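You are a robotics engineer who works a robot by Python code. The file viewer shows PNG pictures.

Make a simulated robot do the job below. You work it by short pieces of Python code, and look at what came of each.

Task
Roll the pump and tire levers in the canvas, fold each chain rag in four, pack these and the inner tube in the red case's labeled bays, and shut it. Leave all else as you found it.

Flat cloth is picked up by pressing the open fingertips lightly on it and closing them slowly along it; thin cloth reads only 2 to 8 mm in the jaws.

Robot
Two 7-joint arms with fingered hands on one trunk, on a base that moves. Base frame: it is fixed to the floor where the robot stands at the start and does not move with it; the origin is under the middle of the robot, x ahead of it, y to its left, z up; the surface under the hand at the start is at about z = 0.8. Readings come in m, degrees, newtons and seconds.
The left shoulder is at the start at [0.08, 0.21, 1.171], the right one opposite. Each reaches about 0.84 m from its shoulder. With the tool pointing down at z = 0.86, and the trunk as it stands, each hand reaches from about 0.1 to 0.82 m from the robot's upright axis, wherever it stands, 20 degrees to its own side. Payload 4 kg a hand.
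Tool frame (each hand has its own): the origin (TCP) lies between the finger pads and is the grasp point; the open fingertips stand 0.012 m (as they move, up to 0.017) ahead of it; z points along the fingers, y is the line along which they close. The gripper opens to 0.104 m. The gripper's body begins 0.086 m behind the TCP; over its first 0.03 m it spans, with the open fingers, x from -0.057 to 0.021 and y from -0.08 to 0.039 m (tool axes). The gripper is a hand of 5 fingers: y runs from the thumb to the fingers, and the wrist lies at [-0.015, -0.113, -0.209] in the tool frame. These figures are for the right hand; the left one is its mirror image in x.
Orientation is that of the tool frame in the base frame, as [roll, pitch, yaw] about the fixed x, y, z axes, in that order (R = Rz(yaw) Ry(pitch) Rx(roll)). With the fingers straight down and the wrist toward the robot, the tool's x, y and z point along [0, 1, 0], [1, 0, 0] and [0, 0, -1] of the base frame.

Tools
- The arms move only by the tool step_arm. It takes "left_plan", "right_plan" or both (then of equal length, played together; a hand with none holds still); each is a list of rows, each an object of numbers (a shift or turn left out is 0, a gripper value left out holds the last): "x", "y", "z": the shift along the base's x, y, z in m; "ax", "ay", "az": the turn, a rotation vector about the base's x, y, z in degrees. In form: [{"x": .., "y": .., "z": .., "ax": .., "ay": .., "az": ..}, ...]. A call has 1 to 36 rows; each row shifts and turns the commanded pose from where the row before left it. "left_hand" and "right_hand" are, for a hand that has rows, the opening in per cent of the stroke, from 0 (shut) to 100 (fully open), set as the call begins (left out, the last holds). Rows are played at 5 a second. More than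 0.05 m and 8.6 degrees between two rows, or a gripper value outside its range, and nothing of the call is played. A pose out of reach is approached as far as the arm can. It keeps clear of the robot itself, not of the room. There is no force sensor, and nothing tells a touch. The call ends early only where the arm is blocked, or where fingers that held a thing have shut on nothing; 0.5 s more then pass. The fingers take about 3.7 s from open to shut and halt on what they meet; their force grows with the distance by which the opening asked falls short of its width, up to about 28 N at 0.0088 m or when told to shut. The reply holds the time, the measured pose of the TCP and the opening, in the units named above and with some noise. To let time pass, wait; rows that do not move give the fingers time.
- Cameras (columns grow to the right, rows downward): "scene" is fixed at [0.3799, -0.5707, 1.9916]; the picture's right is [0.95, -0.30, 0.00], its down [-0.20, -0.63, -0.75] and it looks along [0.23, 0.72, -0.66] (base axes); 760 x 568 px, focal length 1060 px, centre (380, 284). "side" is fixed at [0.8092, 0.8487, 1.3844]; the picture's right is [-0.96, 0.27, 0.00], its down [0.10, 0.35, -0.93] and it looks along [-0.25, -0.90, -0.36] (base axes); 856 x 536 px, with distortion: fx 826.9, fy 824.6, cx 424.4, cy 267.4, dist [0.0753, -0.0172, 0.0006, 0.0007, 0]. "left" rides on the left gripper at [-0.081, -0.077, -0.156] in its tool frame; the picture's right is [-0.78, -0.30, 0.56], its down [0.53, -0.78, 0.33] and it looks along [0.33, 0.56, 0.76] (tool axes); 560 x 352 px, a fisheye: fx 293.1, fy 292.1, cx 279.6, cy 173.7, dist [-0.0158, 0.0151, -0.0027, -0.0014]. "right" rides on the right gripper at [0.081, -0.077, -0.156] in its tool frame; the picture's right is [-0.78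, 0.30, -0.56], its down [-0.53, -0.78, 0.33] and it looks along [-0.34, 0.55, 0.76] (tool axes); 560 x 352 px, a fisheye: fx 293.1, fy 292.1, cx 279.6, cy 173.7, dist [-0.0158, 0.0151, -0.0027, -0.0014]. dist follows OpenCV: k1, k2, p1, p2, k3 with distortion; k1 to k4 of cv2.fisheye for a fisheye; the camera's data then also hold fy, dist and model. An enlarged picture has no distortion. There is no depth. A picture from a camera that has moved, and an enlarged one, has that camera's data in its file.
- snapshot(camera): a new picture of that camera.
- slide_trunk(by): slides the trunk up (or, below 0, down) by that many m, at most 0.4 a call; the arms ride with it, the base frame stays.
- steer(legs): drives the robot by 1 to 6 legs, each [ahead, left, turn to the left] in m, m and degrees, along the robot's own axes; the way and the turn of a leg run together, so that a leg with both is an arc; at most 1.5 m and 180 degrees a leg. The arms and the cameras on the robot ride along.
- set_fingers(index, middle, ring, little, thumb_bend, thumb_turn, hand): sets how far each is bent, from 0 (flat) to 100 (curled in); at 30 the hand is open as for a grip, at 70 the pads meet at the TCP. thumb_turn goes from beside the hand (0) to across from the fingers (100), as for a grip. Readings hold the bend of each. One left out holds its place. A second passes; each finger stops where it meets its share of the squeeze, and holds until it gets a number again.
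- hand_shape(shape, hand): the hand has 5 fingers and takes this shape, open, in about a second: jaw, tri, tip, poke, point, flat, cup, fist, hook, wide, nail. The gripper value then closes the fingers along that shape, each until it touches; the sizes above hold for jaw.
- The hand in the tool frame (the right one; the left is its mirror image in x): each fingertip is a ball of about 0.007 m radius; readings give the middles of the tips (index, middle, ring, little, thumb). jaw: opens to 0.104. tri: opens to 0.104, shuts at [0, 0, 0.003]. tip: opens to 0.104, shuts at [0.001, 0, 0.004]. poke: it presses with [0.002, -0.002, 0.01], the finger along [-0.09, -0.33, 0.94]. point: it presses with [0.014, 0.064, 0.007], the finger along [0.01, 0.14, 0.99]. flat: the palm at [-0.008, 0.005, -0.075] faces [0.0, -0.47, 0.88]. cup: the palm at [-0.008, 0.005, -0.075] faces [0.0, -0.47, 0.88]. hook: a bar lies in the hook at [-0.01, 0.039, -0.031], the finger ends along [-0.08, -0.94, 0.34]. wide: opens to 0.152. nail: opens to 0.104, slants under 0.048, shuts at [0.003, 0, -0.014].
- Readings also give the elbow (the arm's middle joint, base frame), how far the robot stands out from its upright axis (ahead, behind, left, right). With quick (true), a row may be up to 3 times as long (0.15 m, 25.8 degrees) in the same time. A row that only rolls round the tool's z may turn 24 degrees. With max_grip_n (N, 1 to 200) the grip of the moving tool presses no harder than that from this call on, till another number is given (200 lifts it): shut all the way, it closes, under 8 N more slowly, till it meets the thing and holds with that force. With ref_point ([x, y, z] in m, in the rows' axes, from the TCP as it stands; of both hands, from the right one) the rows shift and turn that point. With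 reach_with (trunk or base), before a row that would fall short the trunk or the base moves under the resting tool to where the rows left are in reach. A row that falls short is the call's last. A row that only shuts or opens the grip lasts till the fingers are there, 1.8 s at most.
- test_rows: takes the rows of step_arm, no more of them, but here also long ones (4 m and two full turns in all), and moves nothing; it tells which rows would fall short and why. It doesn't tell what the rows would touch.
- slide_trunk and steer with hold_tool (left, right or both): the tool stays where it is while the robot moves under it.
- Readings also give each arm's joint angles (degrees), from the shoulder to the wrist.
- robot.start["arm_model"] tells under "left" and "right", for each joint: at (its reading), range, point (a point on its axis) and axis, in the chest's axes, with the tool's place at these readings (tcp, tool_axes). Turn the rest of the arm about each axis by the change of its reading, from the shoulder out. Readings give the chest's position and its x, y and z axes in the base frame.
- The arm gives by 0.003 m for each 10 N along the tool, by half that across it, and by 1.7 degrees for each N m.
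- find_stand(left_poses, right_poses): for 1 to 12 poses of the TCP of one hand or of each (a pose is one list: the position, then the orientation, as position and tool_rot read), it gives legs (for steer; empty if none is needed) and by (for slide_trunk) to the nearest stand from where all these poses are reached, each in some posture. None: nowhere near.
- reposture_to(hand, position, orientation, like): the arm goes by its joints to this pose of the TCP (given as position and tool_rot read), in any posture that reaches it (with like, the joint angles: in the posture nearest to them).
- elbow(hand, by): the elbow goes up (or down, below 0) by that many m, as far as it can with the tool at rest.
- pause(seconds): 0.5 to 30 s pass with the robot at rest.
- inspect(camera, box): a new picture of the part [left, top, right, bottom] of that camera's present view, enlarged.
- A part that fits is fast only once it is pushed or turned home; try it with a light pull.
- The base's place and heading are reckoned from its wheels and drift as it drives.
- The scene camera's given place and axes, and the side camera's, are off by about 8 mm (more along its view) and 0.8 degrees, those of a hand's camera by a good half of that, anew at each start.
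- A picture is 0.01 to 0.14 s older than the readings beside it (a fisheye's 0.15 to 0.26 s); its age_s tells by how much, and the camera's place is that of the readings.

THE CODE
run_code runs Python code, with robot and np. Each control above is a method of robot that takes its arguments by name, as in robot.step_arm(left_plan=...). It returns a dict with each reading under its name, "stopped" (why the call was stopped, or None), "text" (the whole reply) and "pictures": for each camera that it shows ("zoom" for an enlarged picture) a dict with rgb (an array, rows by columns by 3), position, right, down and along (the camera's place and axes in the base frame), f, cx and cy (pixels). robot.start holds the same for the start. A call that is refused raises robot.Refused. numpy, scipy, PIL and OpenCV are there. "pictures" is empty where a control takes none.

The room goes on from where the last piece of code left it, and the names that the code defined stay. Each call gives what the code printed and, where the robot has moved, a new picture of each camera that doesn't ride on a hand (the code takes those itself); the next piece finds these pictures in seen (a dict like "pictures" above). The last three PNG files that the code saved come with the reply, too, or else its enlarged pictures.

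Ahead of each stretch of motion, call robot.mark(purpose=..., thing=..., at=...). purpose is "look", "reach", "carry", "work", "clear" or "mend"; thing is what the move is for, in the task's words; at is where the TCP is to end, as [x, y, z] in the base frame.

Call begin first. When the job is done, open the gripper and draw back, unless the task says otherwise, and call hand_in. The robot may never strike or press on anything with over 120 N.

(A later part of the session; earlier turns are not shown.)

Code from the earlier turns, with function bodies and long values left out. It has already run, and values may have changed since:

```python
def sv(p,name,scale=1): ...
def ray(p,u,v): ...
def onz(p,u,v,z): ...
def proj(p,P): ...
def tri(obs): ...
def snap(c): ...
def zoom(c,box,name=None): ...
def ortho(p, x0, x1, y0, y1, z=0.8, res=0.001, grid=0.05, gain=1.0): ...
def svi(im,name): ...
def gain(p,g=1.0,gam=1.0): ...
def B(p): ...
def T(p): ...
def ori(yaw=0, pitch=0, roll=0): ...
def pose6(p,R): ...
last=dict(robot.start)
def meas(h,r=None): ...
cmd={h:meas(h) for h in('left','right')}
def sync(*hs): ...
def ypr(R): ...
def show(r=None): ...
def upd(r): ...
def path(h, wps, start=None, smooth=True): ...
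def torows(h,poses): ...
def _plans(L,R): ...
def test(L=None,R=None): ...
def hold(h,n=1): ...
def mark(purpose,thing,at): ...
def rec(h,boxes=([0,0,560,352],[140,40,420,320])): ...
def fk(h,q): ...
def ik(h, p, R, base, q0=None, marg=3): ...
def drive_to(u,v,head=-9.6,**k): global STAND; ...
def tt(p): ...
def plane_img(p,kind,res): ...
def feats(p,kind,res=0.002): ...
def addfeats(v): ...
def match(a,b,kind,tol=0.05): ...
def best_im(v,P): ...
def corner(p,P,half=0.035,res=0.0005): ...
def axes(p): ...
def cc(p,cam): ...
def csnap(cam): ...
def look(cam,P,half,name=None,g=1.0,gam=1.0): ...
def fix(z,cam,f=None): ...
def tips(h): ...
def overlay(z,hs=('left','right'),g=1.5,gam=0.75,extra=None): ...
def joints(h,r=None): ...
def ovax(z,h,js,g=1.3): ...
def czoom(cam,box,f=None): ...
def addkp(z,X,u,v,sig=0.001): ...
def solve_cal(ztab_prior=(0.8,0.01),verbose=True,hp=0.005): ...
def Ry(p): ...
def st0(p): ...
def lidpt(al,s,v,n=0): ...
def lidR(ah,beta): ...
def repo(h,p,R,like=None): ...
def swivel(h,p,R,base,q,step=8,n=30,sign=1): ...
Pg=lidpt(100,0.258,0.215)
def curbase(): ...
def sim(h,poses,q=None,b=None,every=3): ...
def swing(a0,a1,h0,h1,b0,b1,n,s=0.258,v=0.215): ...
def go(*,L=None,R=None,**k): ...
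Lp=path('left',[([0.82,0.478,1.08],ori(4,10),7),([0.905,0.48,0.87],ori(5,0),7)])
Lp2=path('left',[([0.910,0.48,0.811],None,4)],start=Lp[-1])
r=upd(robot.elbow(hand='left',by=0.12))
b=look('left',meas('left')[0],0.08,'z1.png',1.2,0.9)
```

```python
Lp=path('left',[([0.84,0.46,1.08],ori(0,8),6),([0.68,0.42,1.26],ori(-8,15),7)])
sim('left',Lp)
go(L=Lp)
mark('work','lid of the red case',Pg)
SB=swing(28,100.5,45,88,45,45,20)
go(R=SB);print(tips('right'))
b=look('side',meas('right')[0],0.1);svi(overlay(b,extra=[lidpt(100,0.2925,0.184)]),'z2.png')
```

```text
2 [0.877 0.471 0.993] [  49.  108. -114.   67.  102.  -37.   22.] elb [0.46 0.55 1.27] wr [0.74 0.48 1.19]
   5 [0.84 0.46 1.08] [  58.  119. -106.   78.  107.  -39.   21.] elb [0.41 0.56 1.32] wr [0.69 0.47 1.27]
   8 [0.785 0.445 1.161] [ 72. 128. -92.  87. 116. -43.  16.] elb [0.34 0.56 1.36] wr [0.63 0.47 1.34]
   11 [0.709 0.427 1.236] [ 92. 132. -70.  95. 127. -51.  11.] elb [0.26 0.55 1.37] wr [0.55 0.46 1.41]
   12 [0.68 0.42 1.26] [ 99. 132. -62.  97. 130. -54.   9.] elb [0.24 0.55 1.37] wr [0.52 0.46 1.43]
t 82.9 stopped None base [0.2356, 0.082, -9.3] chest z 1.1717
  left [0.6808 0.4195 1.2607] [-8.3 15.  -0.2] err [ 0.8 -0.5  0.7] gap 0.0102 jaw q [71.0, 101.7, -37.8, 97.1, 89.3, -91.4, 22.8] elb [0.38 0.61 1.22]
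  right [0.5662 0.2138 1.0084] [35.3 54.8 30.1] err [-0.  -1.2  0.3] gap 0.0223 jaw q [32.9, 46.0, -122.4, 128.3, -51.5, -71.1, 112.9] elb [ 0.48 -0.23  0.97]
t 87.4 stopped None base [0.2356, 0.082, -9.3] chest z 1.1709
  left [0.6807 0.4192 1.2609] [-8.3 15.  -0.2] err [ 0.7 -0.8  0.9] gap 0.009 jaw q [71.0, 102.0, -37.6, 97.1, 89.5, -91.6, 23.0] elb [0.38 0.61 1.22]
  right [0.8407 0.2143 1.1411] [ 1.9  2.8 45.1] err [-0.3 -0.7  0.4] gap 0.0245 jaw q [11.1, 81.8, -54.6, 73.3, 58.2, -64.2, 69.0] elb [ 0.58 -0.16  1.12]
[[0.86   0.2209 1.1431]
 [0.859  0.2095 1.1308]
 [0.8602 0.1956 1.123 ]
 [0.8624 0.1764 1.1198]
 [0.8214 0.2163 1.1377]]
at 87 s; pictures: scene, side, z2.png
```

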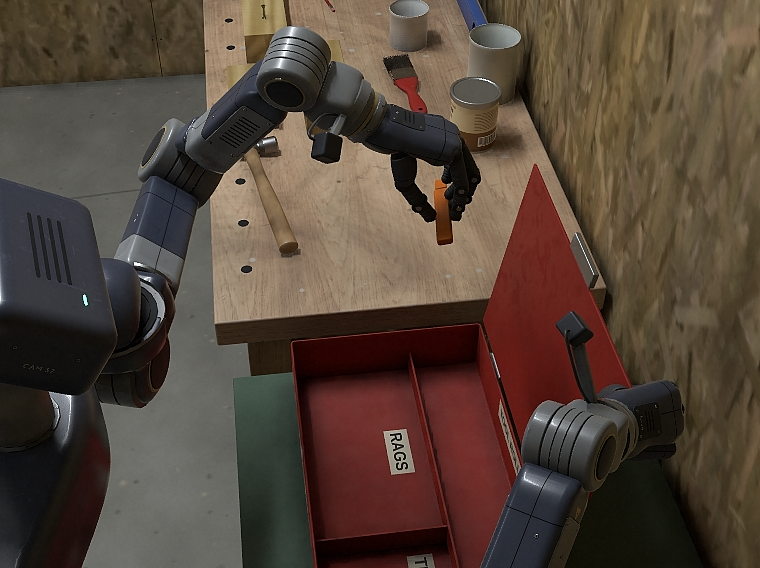

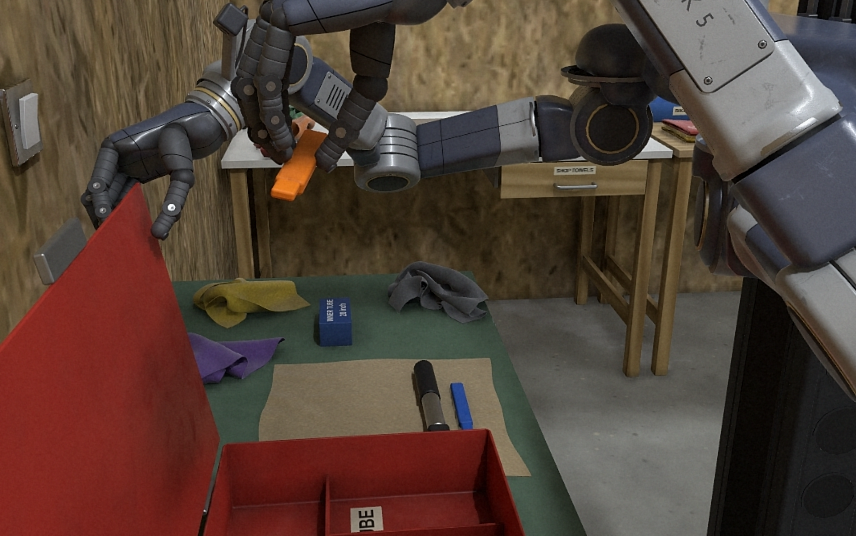

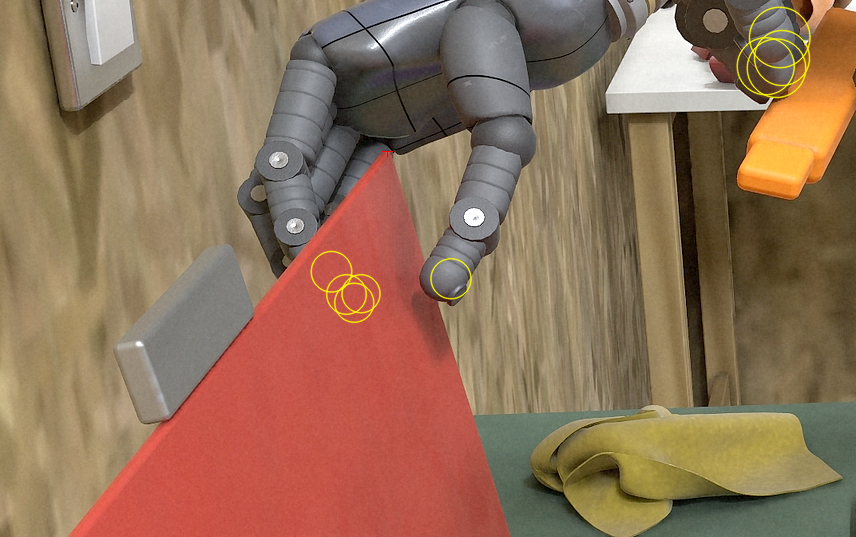

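```python
mark('clear','lid of the red case',[0.76,-0.05,1.15])
go(R=path('right',[(Pg-lidR(88,45)[:,2]*0.075,None,4),([0.76,-0.02,1.15],ori(5,5,15),7)]),rh=45,quiet=True)
mark('carry','orange tire lever',[0.505,0.0,0.826])
drive_to(0.06,0.01)
Rpl=Ry(10)@ori(-9,0)
Lp=path('left',[([0.51,0.16,1.05],ori(-9,10),7),([0.50,0.01,0.88],Rpl,8)])
Rp=path('right',[([0.52,-0.25,1.0],ori(0,5),10)])
sim('left',Lp);sim('right',Rp)
go(L=Lp,R=Rp)
b=look('left',[0.51,0.02,0.83],0.12,'z3.png',1.2,0.9)
c_=look('right',[0.51,0.02,0.84],0.12,'z2.png',1.2,0.9)
svi(ortho(b,0.42,0.62,-0.15,0.18,z=0.812,res=0.0005,grid=0.02,gain=1.3),'z1.png')
```

```text
base in table frame [0.058 0.008 0.   ] -9.9
t 93.5 stopped None base [0.0588, -0.0018, -9.9] chest z 1.1728
  left [0.5231 0.3027 1.2612] [-8.8 15.  -0.2] err [0. 0. 0.] gap 0.0084 jaw q [59.7, 94.4, -27.5, 97.3, 77.2, -104.7, 21.4] elb [0.28 0.48 1.18]
  right [ 0.5992 -0.1382  1.1508] [ 4.5  5.1 15.1] err [0. 0. 0.] gap 0.0468 jaw q [41.9, 88.5, -51.2, 95.7, 70.0, -89.5, 47.4] elb [ 0.35 -0.42  1.15]
   2 [0.517 0.24  1.163] [  57.   82.  -39.  115.   69. -101.   33.] elb [0.29 0.47 1.12] wr [0.36 0.28 1.34]
   5 [0.512 0.18  1.076] [ 52.  73. -55. 125.  55. -98.  44.] elb [0.3  0.45 1.08] wr [0.36 0.22 1.26]
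   8 [0.507 0.121 1.001] [ 45.  65. -72. 127.  37. -94.  54.] elb [0.31 0.42 1.04] wr [0.36 0.16 1.19]
   11 [0.503 0.065 0.936] [ 36.  58. -86. 122.  20. -92.  63.] elb [0.33 0.38 1.01] wr [0.35 0.1  1.12]
   14 [0.5  0.01 0.88] [ 25.  53. -92. 113.   9. -89.  71.] elb [0.34 0.33 0.99] wr [0.35 0.04 1.07]
   2 [ 0.575 -0.172  1.106] [ 49.  83. -55. 104.  66. -89.  47.] elb [ 0.31 -0.44  1.13] wr [ 0.44 -0.23  1.3 ]
   5 [ 0.552 -0.205  1.06 ] [ 56.  77. -61. 112.  61. -89.  45.] elb [ 0.28 -0.46  1.1 ] wr [ 0.42 -0.25  1.26]
   8 [ 0.528 -0.239  1.015] [ 65.  71. -68. 119.  54. -87.  42.] elb [ 0.23 -0.47  1.07] wr [ 0.39 -0.26  1.21]
   9 [ 0.52 -0.25  1.  ] [ 68.  69. -71. 121.  52. -86.  40.] elb [ 0.22 -0.47  1.06] wr [ 0.38 -0.27  1.2 ]
t 97.6 stopped None base [0.0588, -0.0017, -9.9] chest z 1.1727
  left [0.4997 0.0107 0.8793] [-8.8  9.9  1.4] err [-0.3  0.7 -0.7] gap 0.0099 jaw q [24.9, 58.8, -96.1, 113.8, 12.6, -88.6, 76.9] elb [0.36 0.34 1.02]
  right [ 0.5198 -0.25    0.9993] [0.1 5.1 0.1] err [-0.2 -0.  -0.7] gap 0.0468 jaw q [69.0, 68.7, -70.0, 121.7, 51.6, -86.0, 40.1] elb [ 0.22 -0.47  1.06]
at 98 s; pictures: scene, side, z3.png, z2.png, z1.png
```

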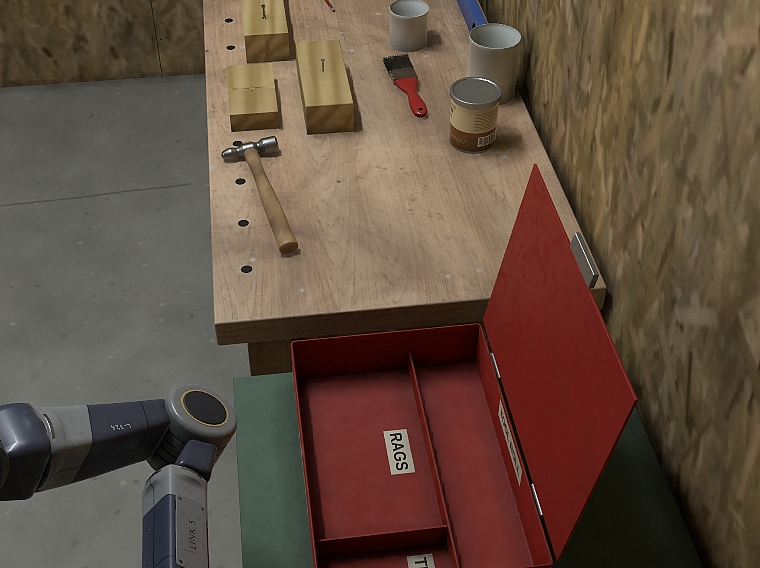

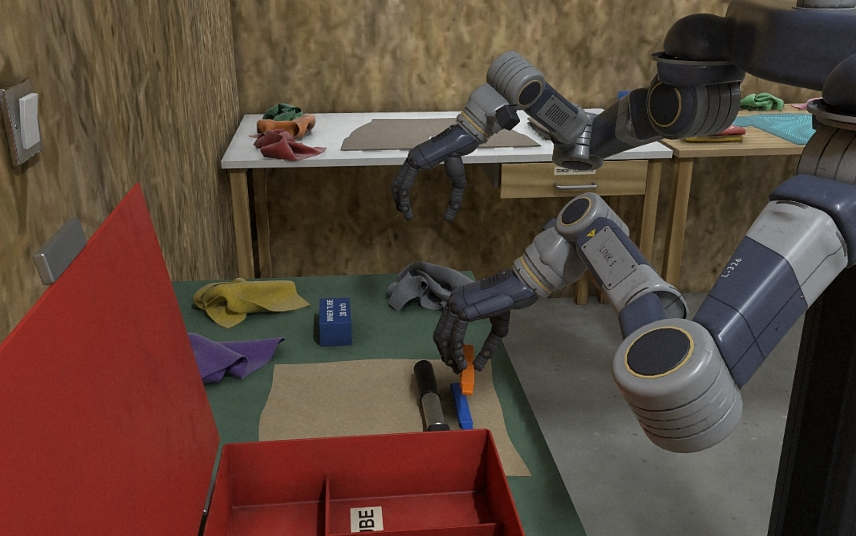

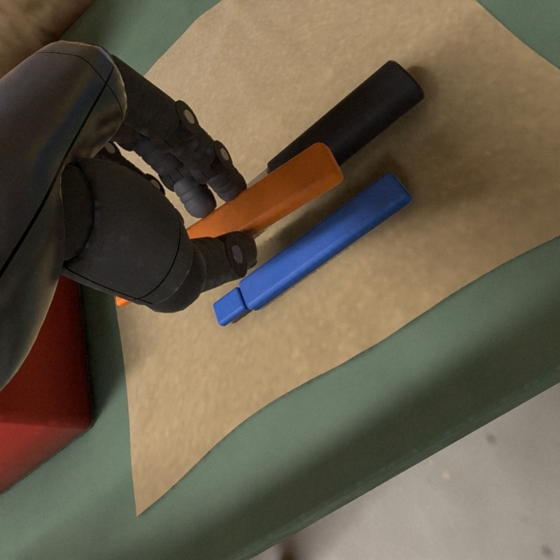

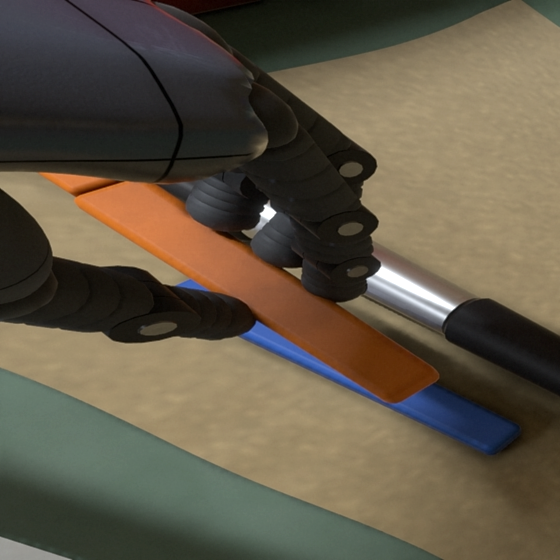

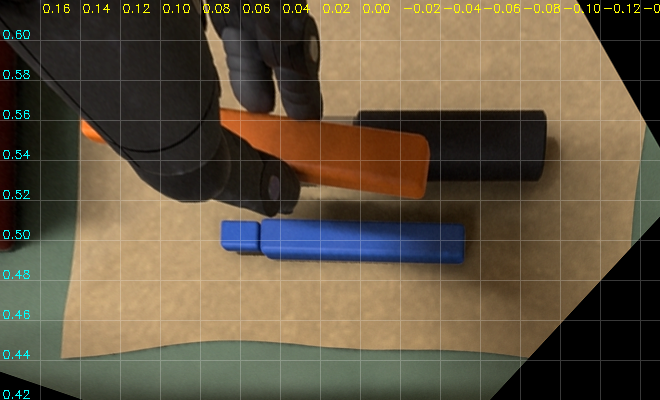

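```python
d_=look('side',[0.5,0.02,0.85],0.07,'z1.png',1.4,0.8)
print(tri([(b,321,143),(c_,438,376)]),tri([(b,342,175),(c_,391,400)]))
print('blue',tri([(b,391,174),(c_,519,426)]),tri([(b,410,196),(c_,492,452)]))
svi(ortho(b,0.44,0.56,-0.08,0.14,z=0.875,res=0.0003,grid=0.02,gain=1.3),'z2.png')
svi(ortho(c_,0.44,0.56,-0.08,0.14,z=0.875,res=0.0003,grid=0.02,gain=1.3),'z3.png')
```

```text
(array([ 0.499 , -0.0412,  0.8709]), array([0.0021, 0.0021])) (array([ 0.4837, -0.0387,  0.8681]), array([0.0005, 0.0005]))
blue (array([ 0.5124, -0.0514,  0.8014]), array([0.0004, 0.0004])) (array([ 0.4965, -0.0517,  0.8004]), array([0.0006, 0.0006]))
at 98 s; pictures: z1.png, z2.png, z3.png
```

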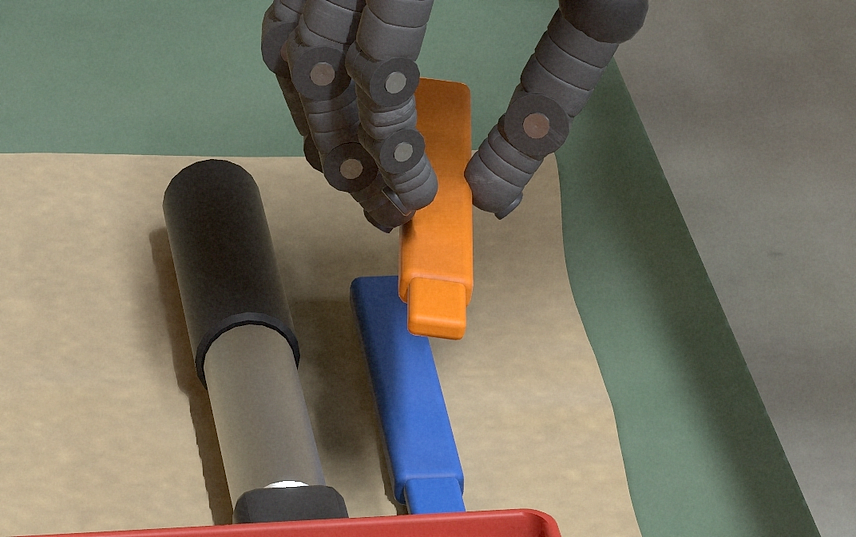

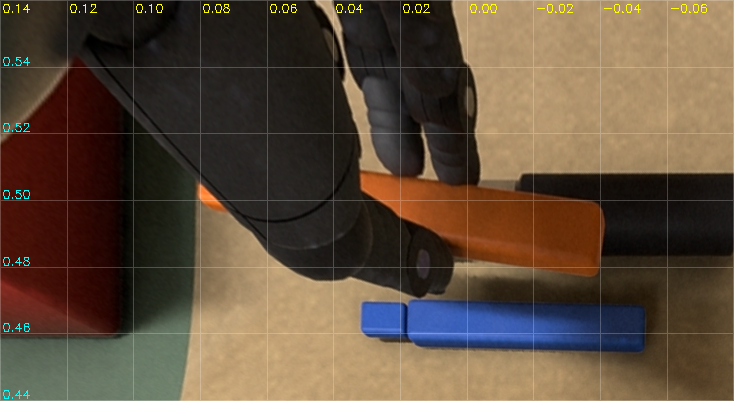

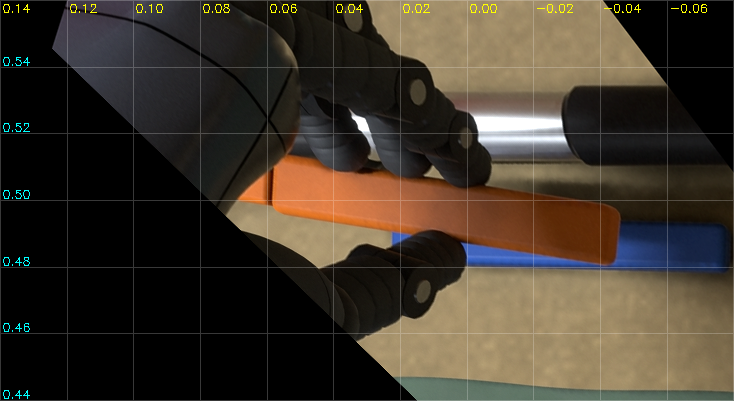

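```python
Rpl=Ry(9)@ori(-0.5,0)
mark('carry','orange tire lever',[0.506,0.005,0.825])
go(L=path('left',[([0.505,0.005,0.845],Rpl,3),([0.5055,0.005,0.8255],None,3)]));print(last['left_bend'])
mark('clear','orange tire lever',[0.47,0.11,0.9])
upd(robot.set_fingers(thumb_bend=int(last['left_bend'][4])-9,hand='left'));print(tips('left'),last['left_bend'])
go(L=path('left',[([0.5055,0.005,0.84],None,2),([0.475,0.11,0.90],ori(0,0),6)]),R=path('right',[([0.475,-0.13,0.90],ori(0,0),8)]))
b=look('left',[0.5,0.03,0.81],0.14,'z3.png',1.2,0.9)
c_=look('right',[0.5,-0.03,0.81],0.14,'z2.png',1.2,0.9)
d_=look('side',[0.51,0.02,0.82],0.07,'z1.png',1.4,0.8)
```

```text
t 99.2 stopped None base [0.0588, -0.0017, -9.9] chest z 1.1735
  left [0.5059 0.0059 0.8256] [-0.6  9.3  0.4] err [0.4 0.9 0.1] gap 0.0099 jaw q [21.7, 52.7, -99.9, 105.0, 5.3, -88.1, 85.7] elb [0.35 0.32 1.  ]
  right [ 0.52   -0.2499  0.9995] [0.1 5.1 0.1] err [-0.   0.1 -0.5] gap 0.0468 jaw q [69.0, 68.6, -70.1, 121.7, 51.5, -86.0, 40.1] elb [ 0.22 -0.47  1.06]
[65.0, 67.0, 69.0, 71.0, 64.0, 100.0]
[[0.5177 0.0001 0.8222]
 [0.5175 0.0148 0.8235]
 [0.5142 0.0332 0.8271]
 [0.5109 0.0478 0.838 ]
 [0.4786 0.0065 0.8173]] [65.0, 67.0, 69.0, 71.0, 58.0, 100.0]
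t 103.0 stopped None base [0.0588, -0.0017, -9.9] chest z 1.1731
  left [0.4743 0.1112 0.8992] [ 0.  -0.   0.2] err [-0.7  1.2 -0.8] gap 0.0251 fingers q [44.2, 59.9, -91.8, 124.0, 27.3, -94.4, 70.6] elb [0.31 0.41 1.02]
  right [ 0.4755 -0.1295  0.8996] [-0.1  0.2  0.2] err [ 0.5  0.5 -0.4] gap 0.0468 jaw q [52.0, 57.4, -91.7, 125.6, 27.2, -91.7, 63.8] elb [ 0.28 -0.42  1.01]
at 103 s; pictures: scene, side, z3.png, z2.png, z1.png
```

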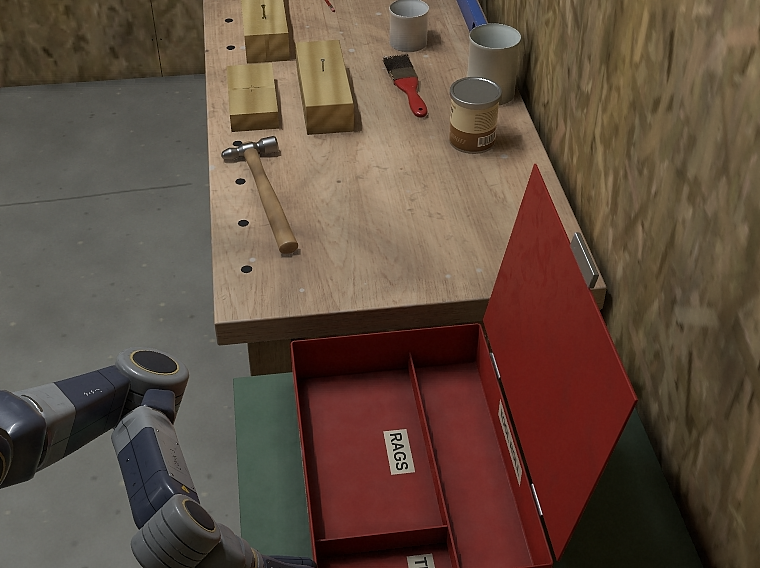

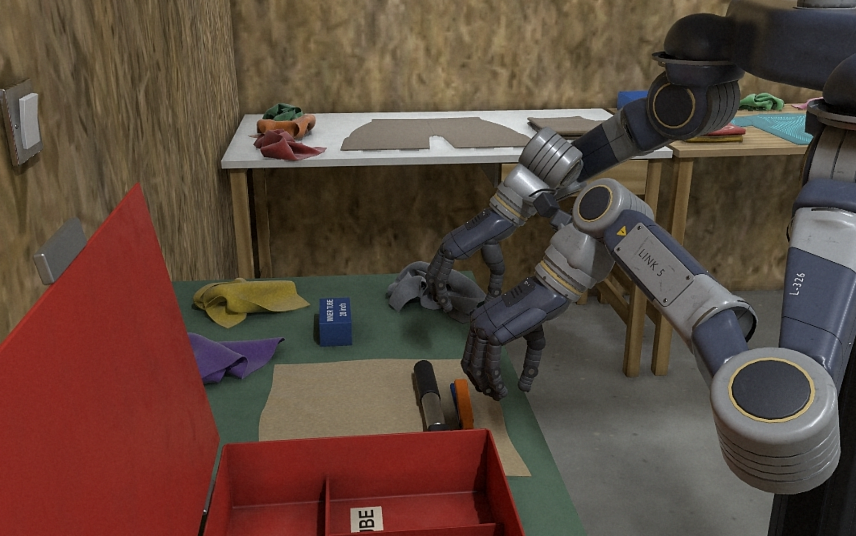

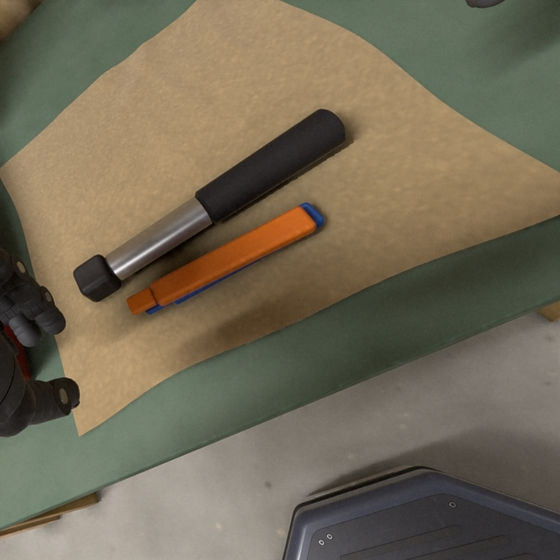

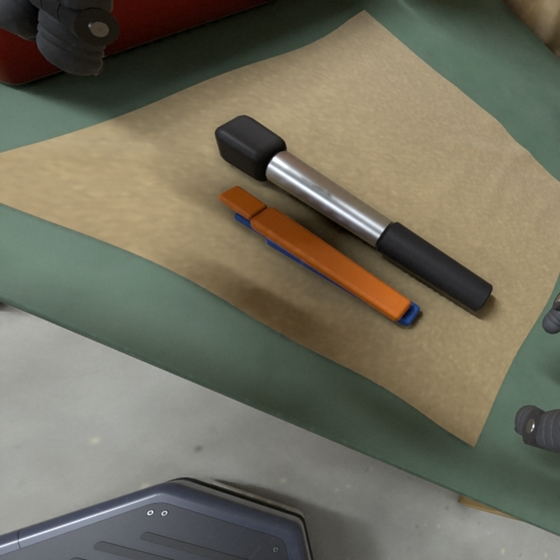

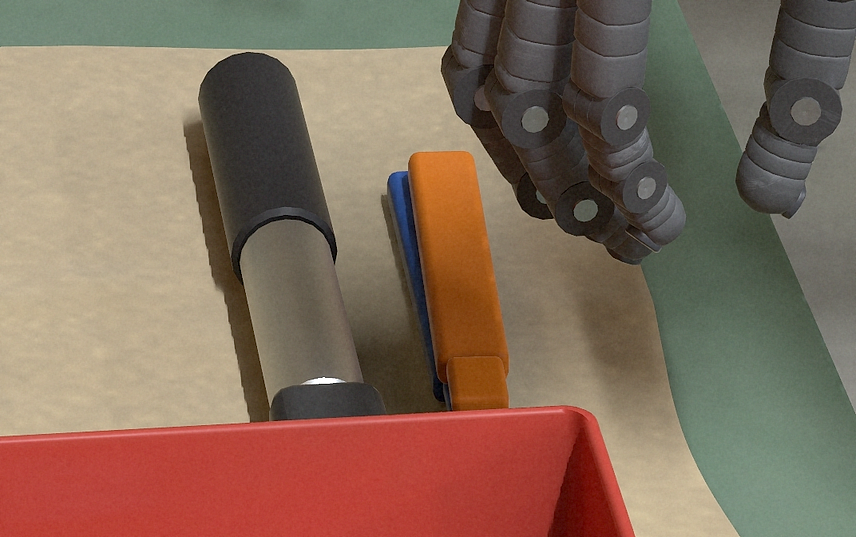

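```python
def mosaic(zs,x0,x1,y0,y1,z,res=0.0007,grid=0.02,gain=1.3):
    return np.vstack([ortho(q,x0,x1,y0,y1,z=z,res=res,grid=grid,gain=gain) for q in zs])
b=look('left',[0.55,0.03,0.81],0.2);c_=look('right',[0.55,-0.03,0.81],0.2)
svi(mosaic([b,c_],0.40,0.62,-0.18,0.22,0.802,res=0.0005),'z1.png')
RL_=ori(0,1.5,-3);RR_=ori(0,1.5,3)
Lp=path('left',[([0.473,0.107,0.83],RL_,4),([0.473,0.107,0.812],None,3)])
Rp=path('right',[([0.470,-0.097,0.83],RR_,4),([0.470,-0.097,0.812],None,3)])
test(Lp,Rp);
```

```text
left_plan 7 max step 0.0229 max turn 0.8
right_plan 7 max step 0.0261 max turn 0.8
every row is in reach
left fingertips at the last pose, as now bent (base frame): [[0.495, 0.019, 0.807], [0.498, 0.035, 0.808], [0.497, 0.053, 0.811], [0.498, 0.068, 0.821], [0.457, 0.033, 0.808]]
right fingertips at the last pose, as now bent (base frame): [[0.479, -0.173, 0.809], [0.475, -0.189, 0.808], [0.473, -0.205, 0.811], [0.472, -0.222, 0.822], [0.417, -0.168, 0.808]]
at 103 s; pictures: scene, side, z1.png
```

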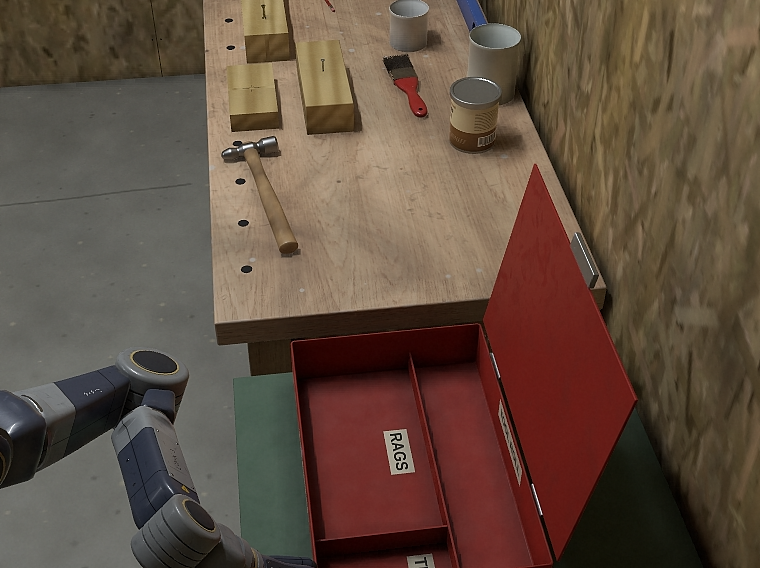

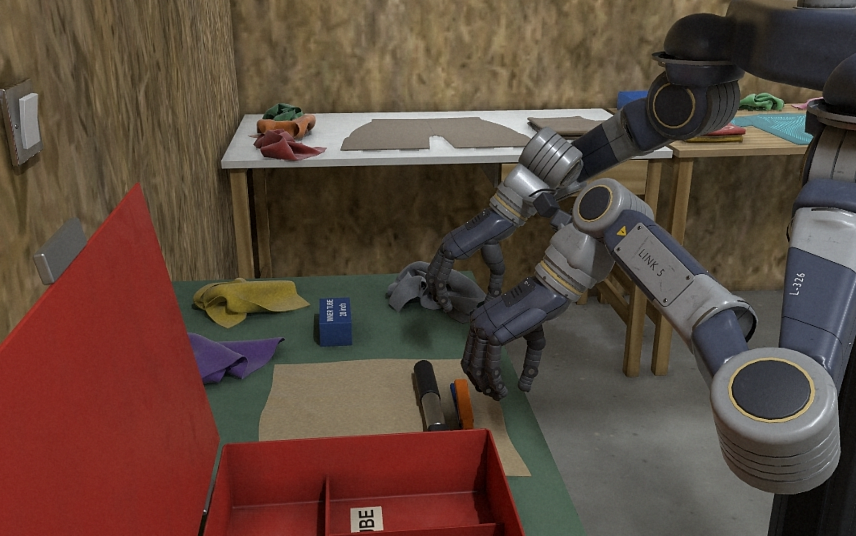

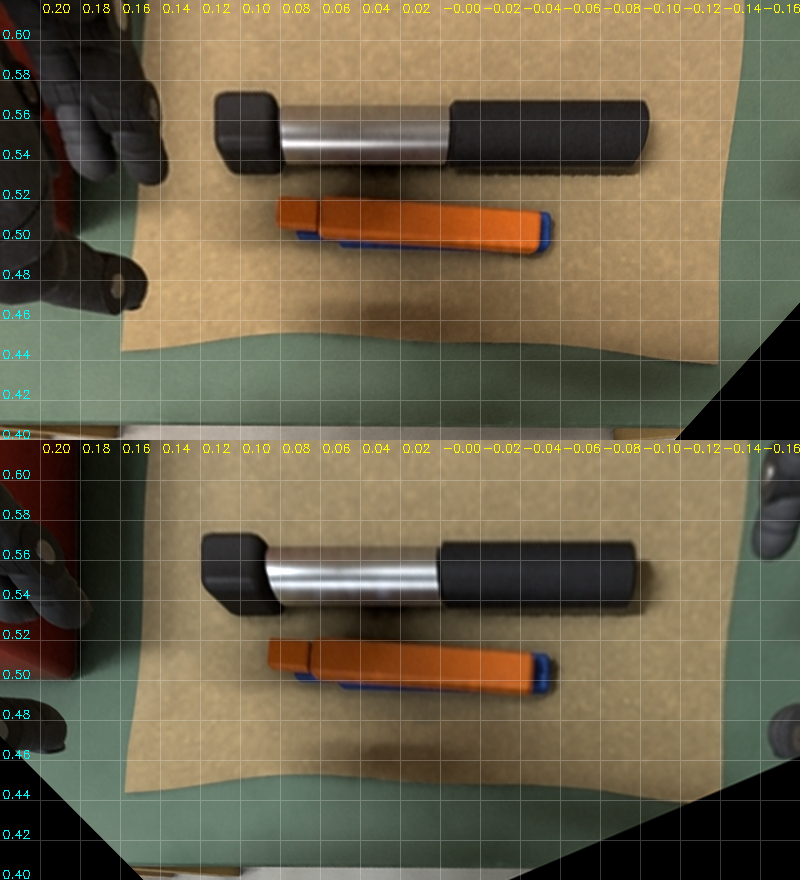

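```python
mark('reach','canvas',[0.478,0.108,0.812])
Lp=path('left',[([0.478,0.108,0.835],RL_,4),([0.478,0.108,0.812],None,4)])
Rp=path('right',[([0.4715,-0.097,0.835],RR_,4),([0.4715,-0.097,0.812],None,4)])
go(L=Lp,R=Rp,lh=35,rh=35);print(tips('left'),tips('right'))
```

```text
t 105.1 stopped None base [0.0588, -0.0017, -9.9] chest z 1.1735
  left [0.4773 0.1091 0.8128] [-0.1  1.5 -3.2] err [-0.7  1.1  0.8] gap 0.0353 jaw q [54.2, 51.5, -110.0, 116.8, 11.9, -76.5, 73.4] elb [0.26 0.42 0.99]
  right [ 0.4716 -0.0964  0.8127] [0.  1.7 3. ] err [0.1 0.6 0.7] gap 0.0372 jaw q [55.3, 48.1, -109.8, 117.5, 9.5, -77.9, 70.9] elb [ 0.25 -0.4   0.98]
[[0.5022 0.1025 0.8097]
 [0.5028 0.1198 0.8086]
 [0.5022 0.1361 0.8119]
 [0.5044 0.1524 0.823 ]
 [0.4514 0.1103 0.8103]] [[ 0.4969 -0.0901  0.8109]
 [ 0.4974 -0.1065  0.8093]
 [ 0.4973 -0.1229  0.8125]
 [ 0.4997 -0.1408  0.8232]
 [ 0.4464 -0.0968  0.8099]]
at 105 s; pictures: scene, side
```

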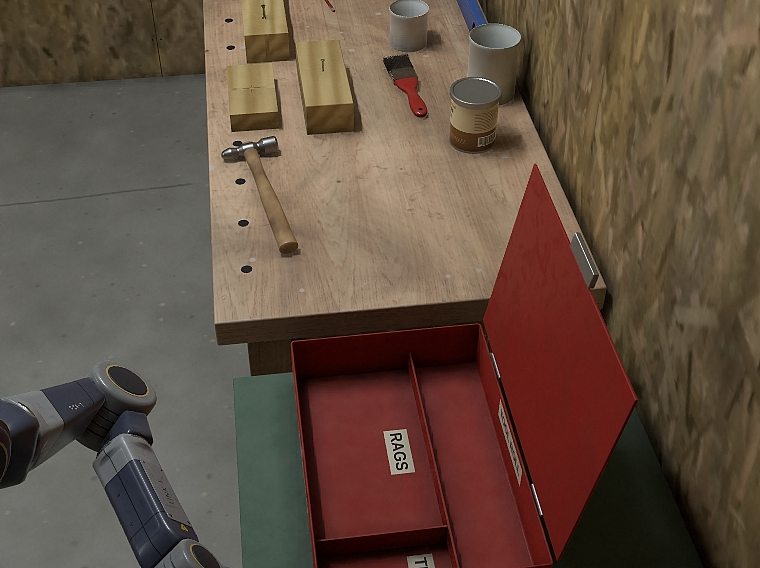

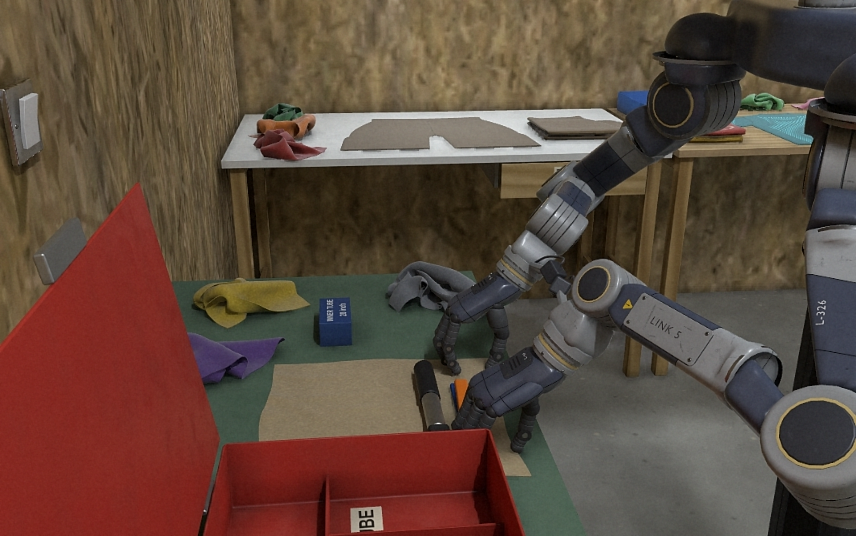

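```python
def rel(h,d,R=None,n=1): return path(h,[(cmd[h][0]+np.array(d),R,n)])
go(L=rel('left',[0,0,-0.0008])+[(cmd['left'][0]+[0,0,-0.0008],cmd['left'][1])]*7,R=rel('right',[0,0,-0.0008]),lh=0,rh=0,max_grip_n=15)
print(tips('left'),tips('right'))
b=look('left',meas('left')[0],0.06,'z1.png',1.3,0.8);c_=look('right',meas('right')[0],0.06,'z2.png',1.3,0.8)
d_=look('side',[0.48,0.0,0.82],0.09,'z3.png',1.4,0.8)
```

```text
t 108.6 stopped None base [0.0588, -0.0017, -9.9] chest z 1.1734
  left [0.4771 0.1087 0.8119] [-0.2  1.6 -3.2] err [-0.9  0.7  0.7] gap 0.0 jaw q [54.3, 51.4, -110.3, 116.8, 11.5, -76.3, 73.6] elb [0.26 0.42 0.99]
  right [ 0.4717 -0.0954  0.8131] [0.1 1.8 3.1] err [0.2 1.6 1.9] gap 0.0 jaw q [55.2, 48.0, -109.7, 117.5, 9.3, -77.9, 71.0] elb [ 0.25 -0.4   0.98]
[[0.4808 0.1032 0.8072]
 [0.4767 0.1182 0.8086]
 [0.4768 0.1373 0.8089]
 [0.4791 0.1521 0.8215]
 [0.4747 0.1103 0.8096]] [[ 0.4744 -0.0904  0.8093]
 [ 0.4722 -0.1056  0.8086]
 [ 0.4718 -0.1214  0.8117]
 [ 0.4719 -0.1393  0.8228]
 [ 0.4648 -0.0967  0.8098]]
at 109 s; pictures: scene, side, z1.png, z2.png, z3.png
```

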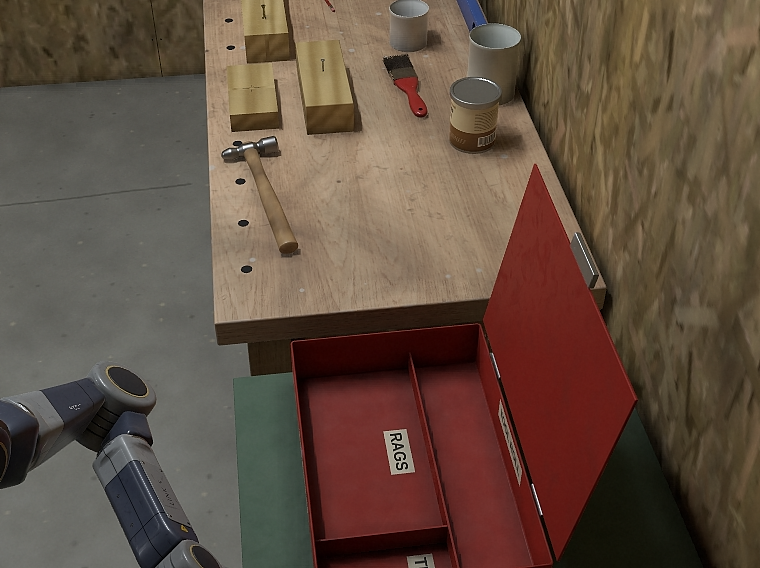

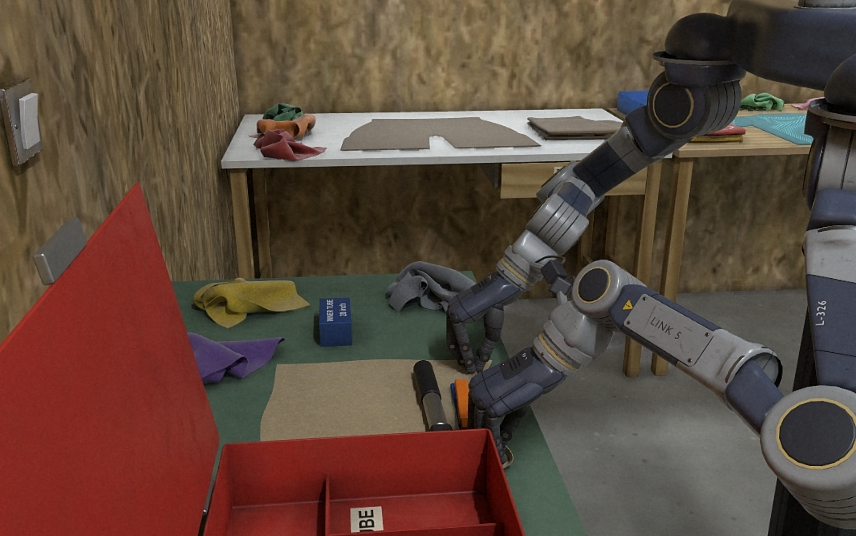

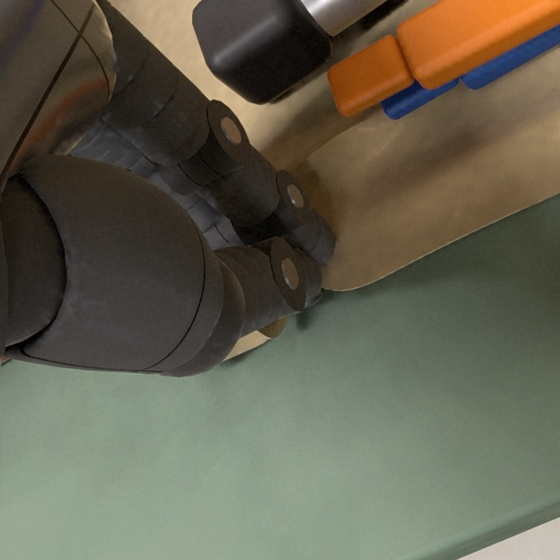

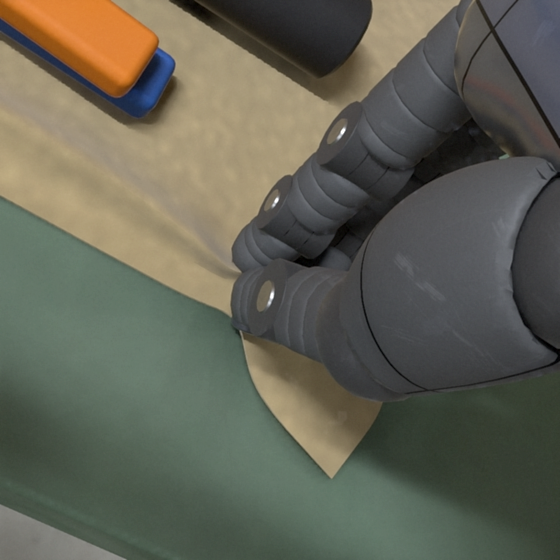

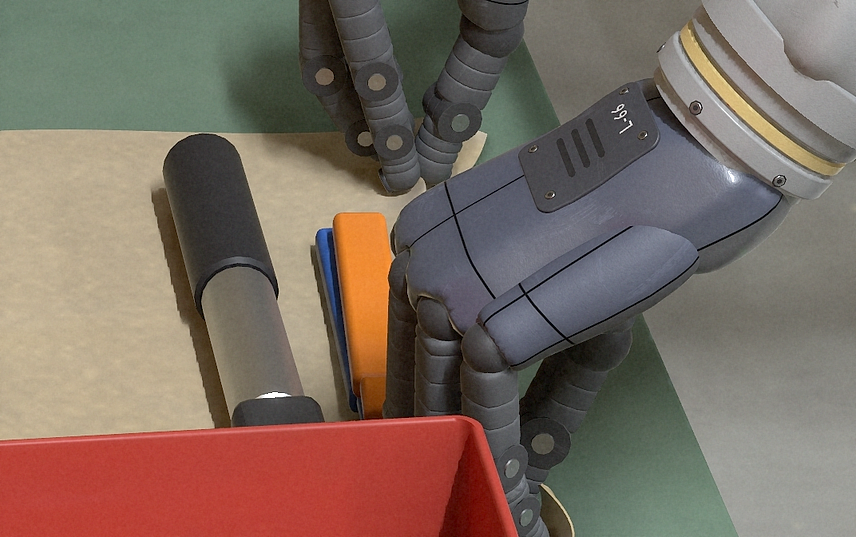

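```python
mark('work','canvas',[0.57,0.108,0.83])
def both(wps,vl,vr,RL=None,RR=None):
    # wps: (u,z,pitch,n[,dv])
    Lw=[([w[0]+DU[0],vl+(w[4] if len(w)>4 else 0),w[1]],ori(0,w[2],-3),w[3]) for w in wps]
    Rw=[([w[0]+DU[1],vr-(w[4] if len(w)>4 else 0),w[1]],ori(0,w[2],3),w[3]) for w in wps]
    return dict(L=path('left',Lw),R=path('right',Rw))
DU=(0.003,-0.003)
go(**both([(0.477,0.825,1.5,2),(0.492,0.85,1.5,3,0.002)],0.108,-0.097))
b=look('left',[0.5,0.03,0.83],0.12,'z1.png',1.3,0.8);c_=look('right',[0.5,-0.02,0.83],0.12,'z2.png',1.3,0.8)
d_=look('side',[0.5,0.0,0.83],0.09,'z3.png',1.4,0.8)
```

```text
t 110.8 stopped None base [0.0588, -0.0017, -9.9] chest z 1.1726
  left [0.4941 0.111  0.8495] [-0.1  1.5 -3.1] err [-0.9  1.  -0.5] gap 0.0 jaw q [50.5, 55.3, -101.1, 118.2, 19.3, -80.7, 70.5] elb [0.28 0.42 1.  ]
  right [ 0.4893 -0.0987  0.8491] [0.1 1.7 3. ] err [ 0.3  0.3 -0.9] gap 0.0 jaw q [51.0, 50.9, -99.8, 118.7, 16.6, -82.6, 67.1] elb [ 0.27 -0.4   0.99]
at 111 s; pictures: scene, side, z1.png, z2.png, z3.png
```

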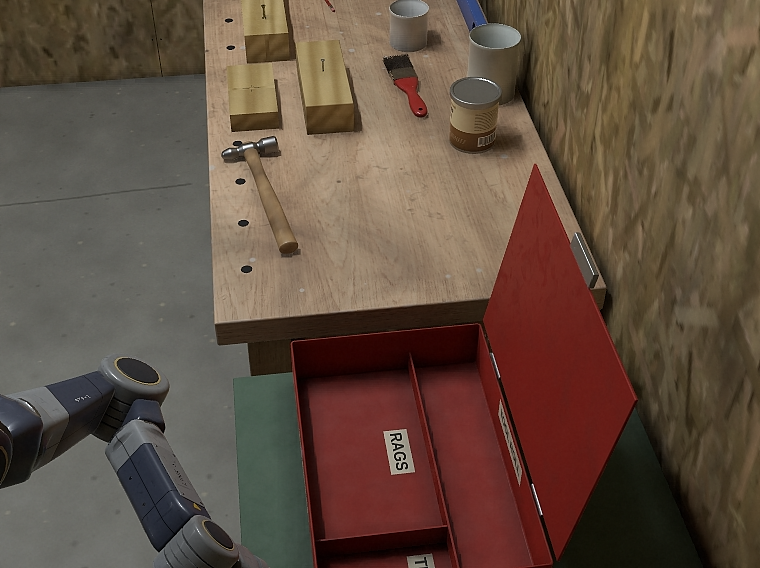

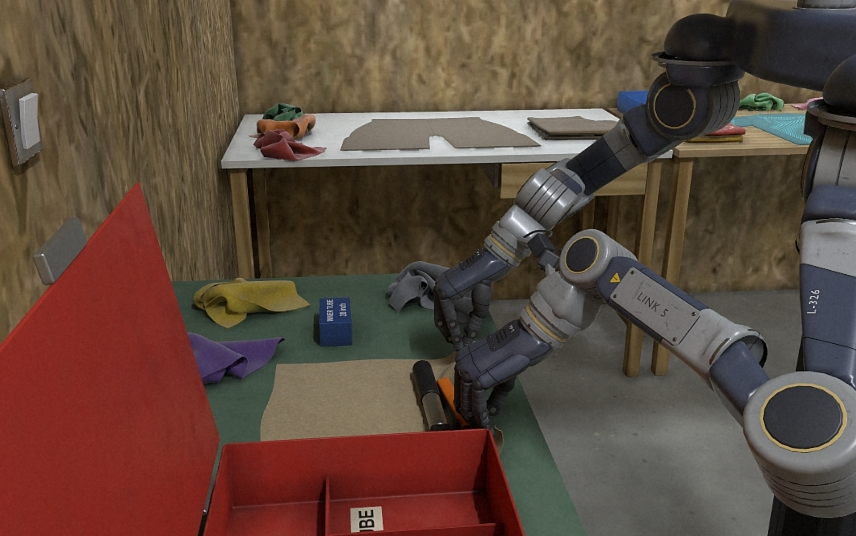

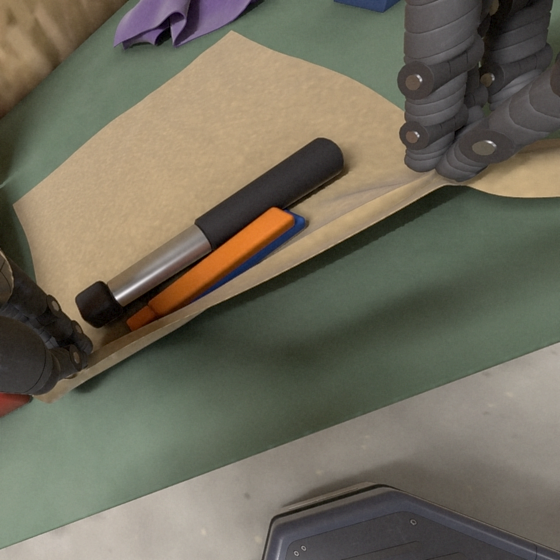

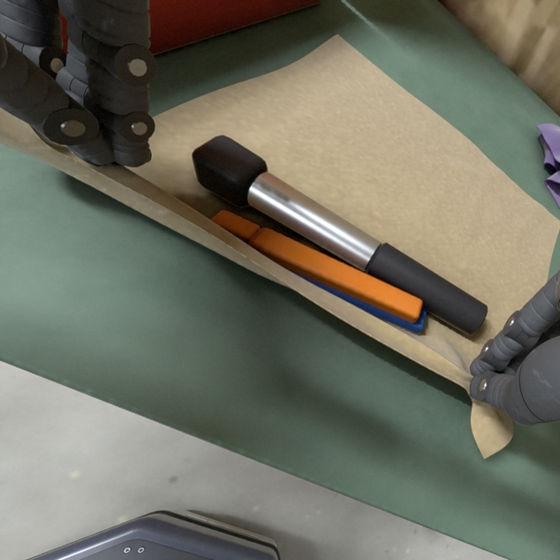

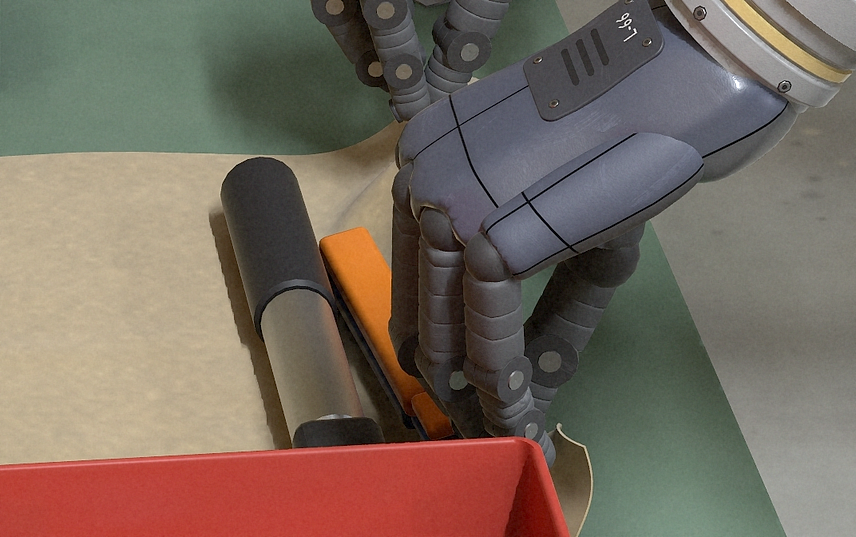

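```python
go(**both([(0.518,0.863,0,3,0.002),(0.55,0.862,-5,3,0.002),(0.578,0.848,-10,4,0.002)],0.108,-0.097))
b=look('left',[0.55,0.03,0.83],0.12,'z1.png',1.3,0.8);c_=look('right',[0.55,-0.02,0.83],0.12,'z2.png',1.3,0.8)
d_=look('side',[0.56,0.0,0.83],0.09,'z3.png',1.4,0.8)
```

```text
t 113.2 stopped None base [0.0588, -0.0017, -9.9] chest z 1.1732
  left [0.5814 0.1113 0.8471] [ 0.  -9.7 -3. ] err [ 0.4  1.3 -0.9] gap 0.0 jaw q [36.4, 62.4, -84.8, 92.7, 41.8, -77.5, 55.7] elb [0.34 0.39 1.03]
  right [ 0.5756 -0.0986  0.8474] [  0.  -10.2   3.3] err [ 0.6  0.4 -0.6] gap 0.0 jaw q [35.9, 59.7, -82.2, 93.4, 40.2, -79.6, 54.0] elb [ 0.33 -0.37  1.02]
at 114 s; pictures: scene, side, z1.png, z2.png, z3.png
```

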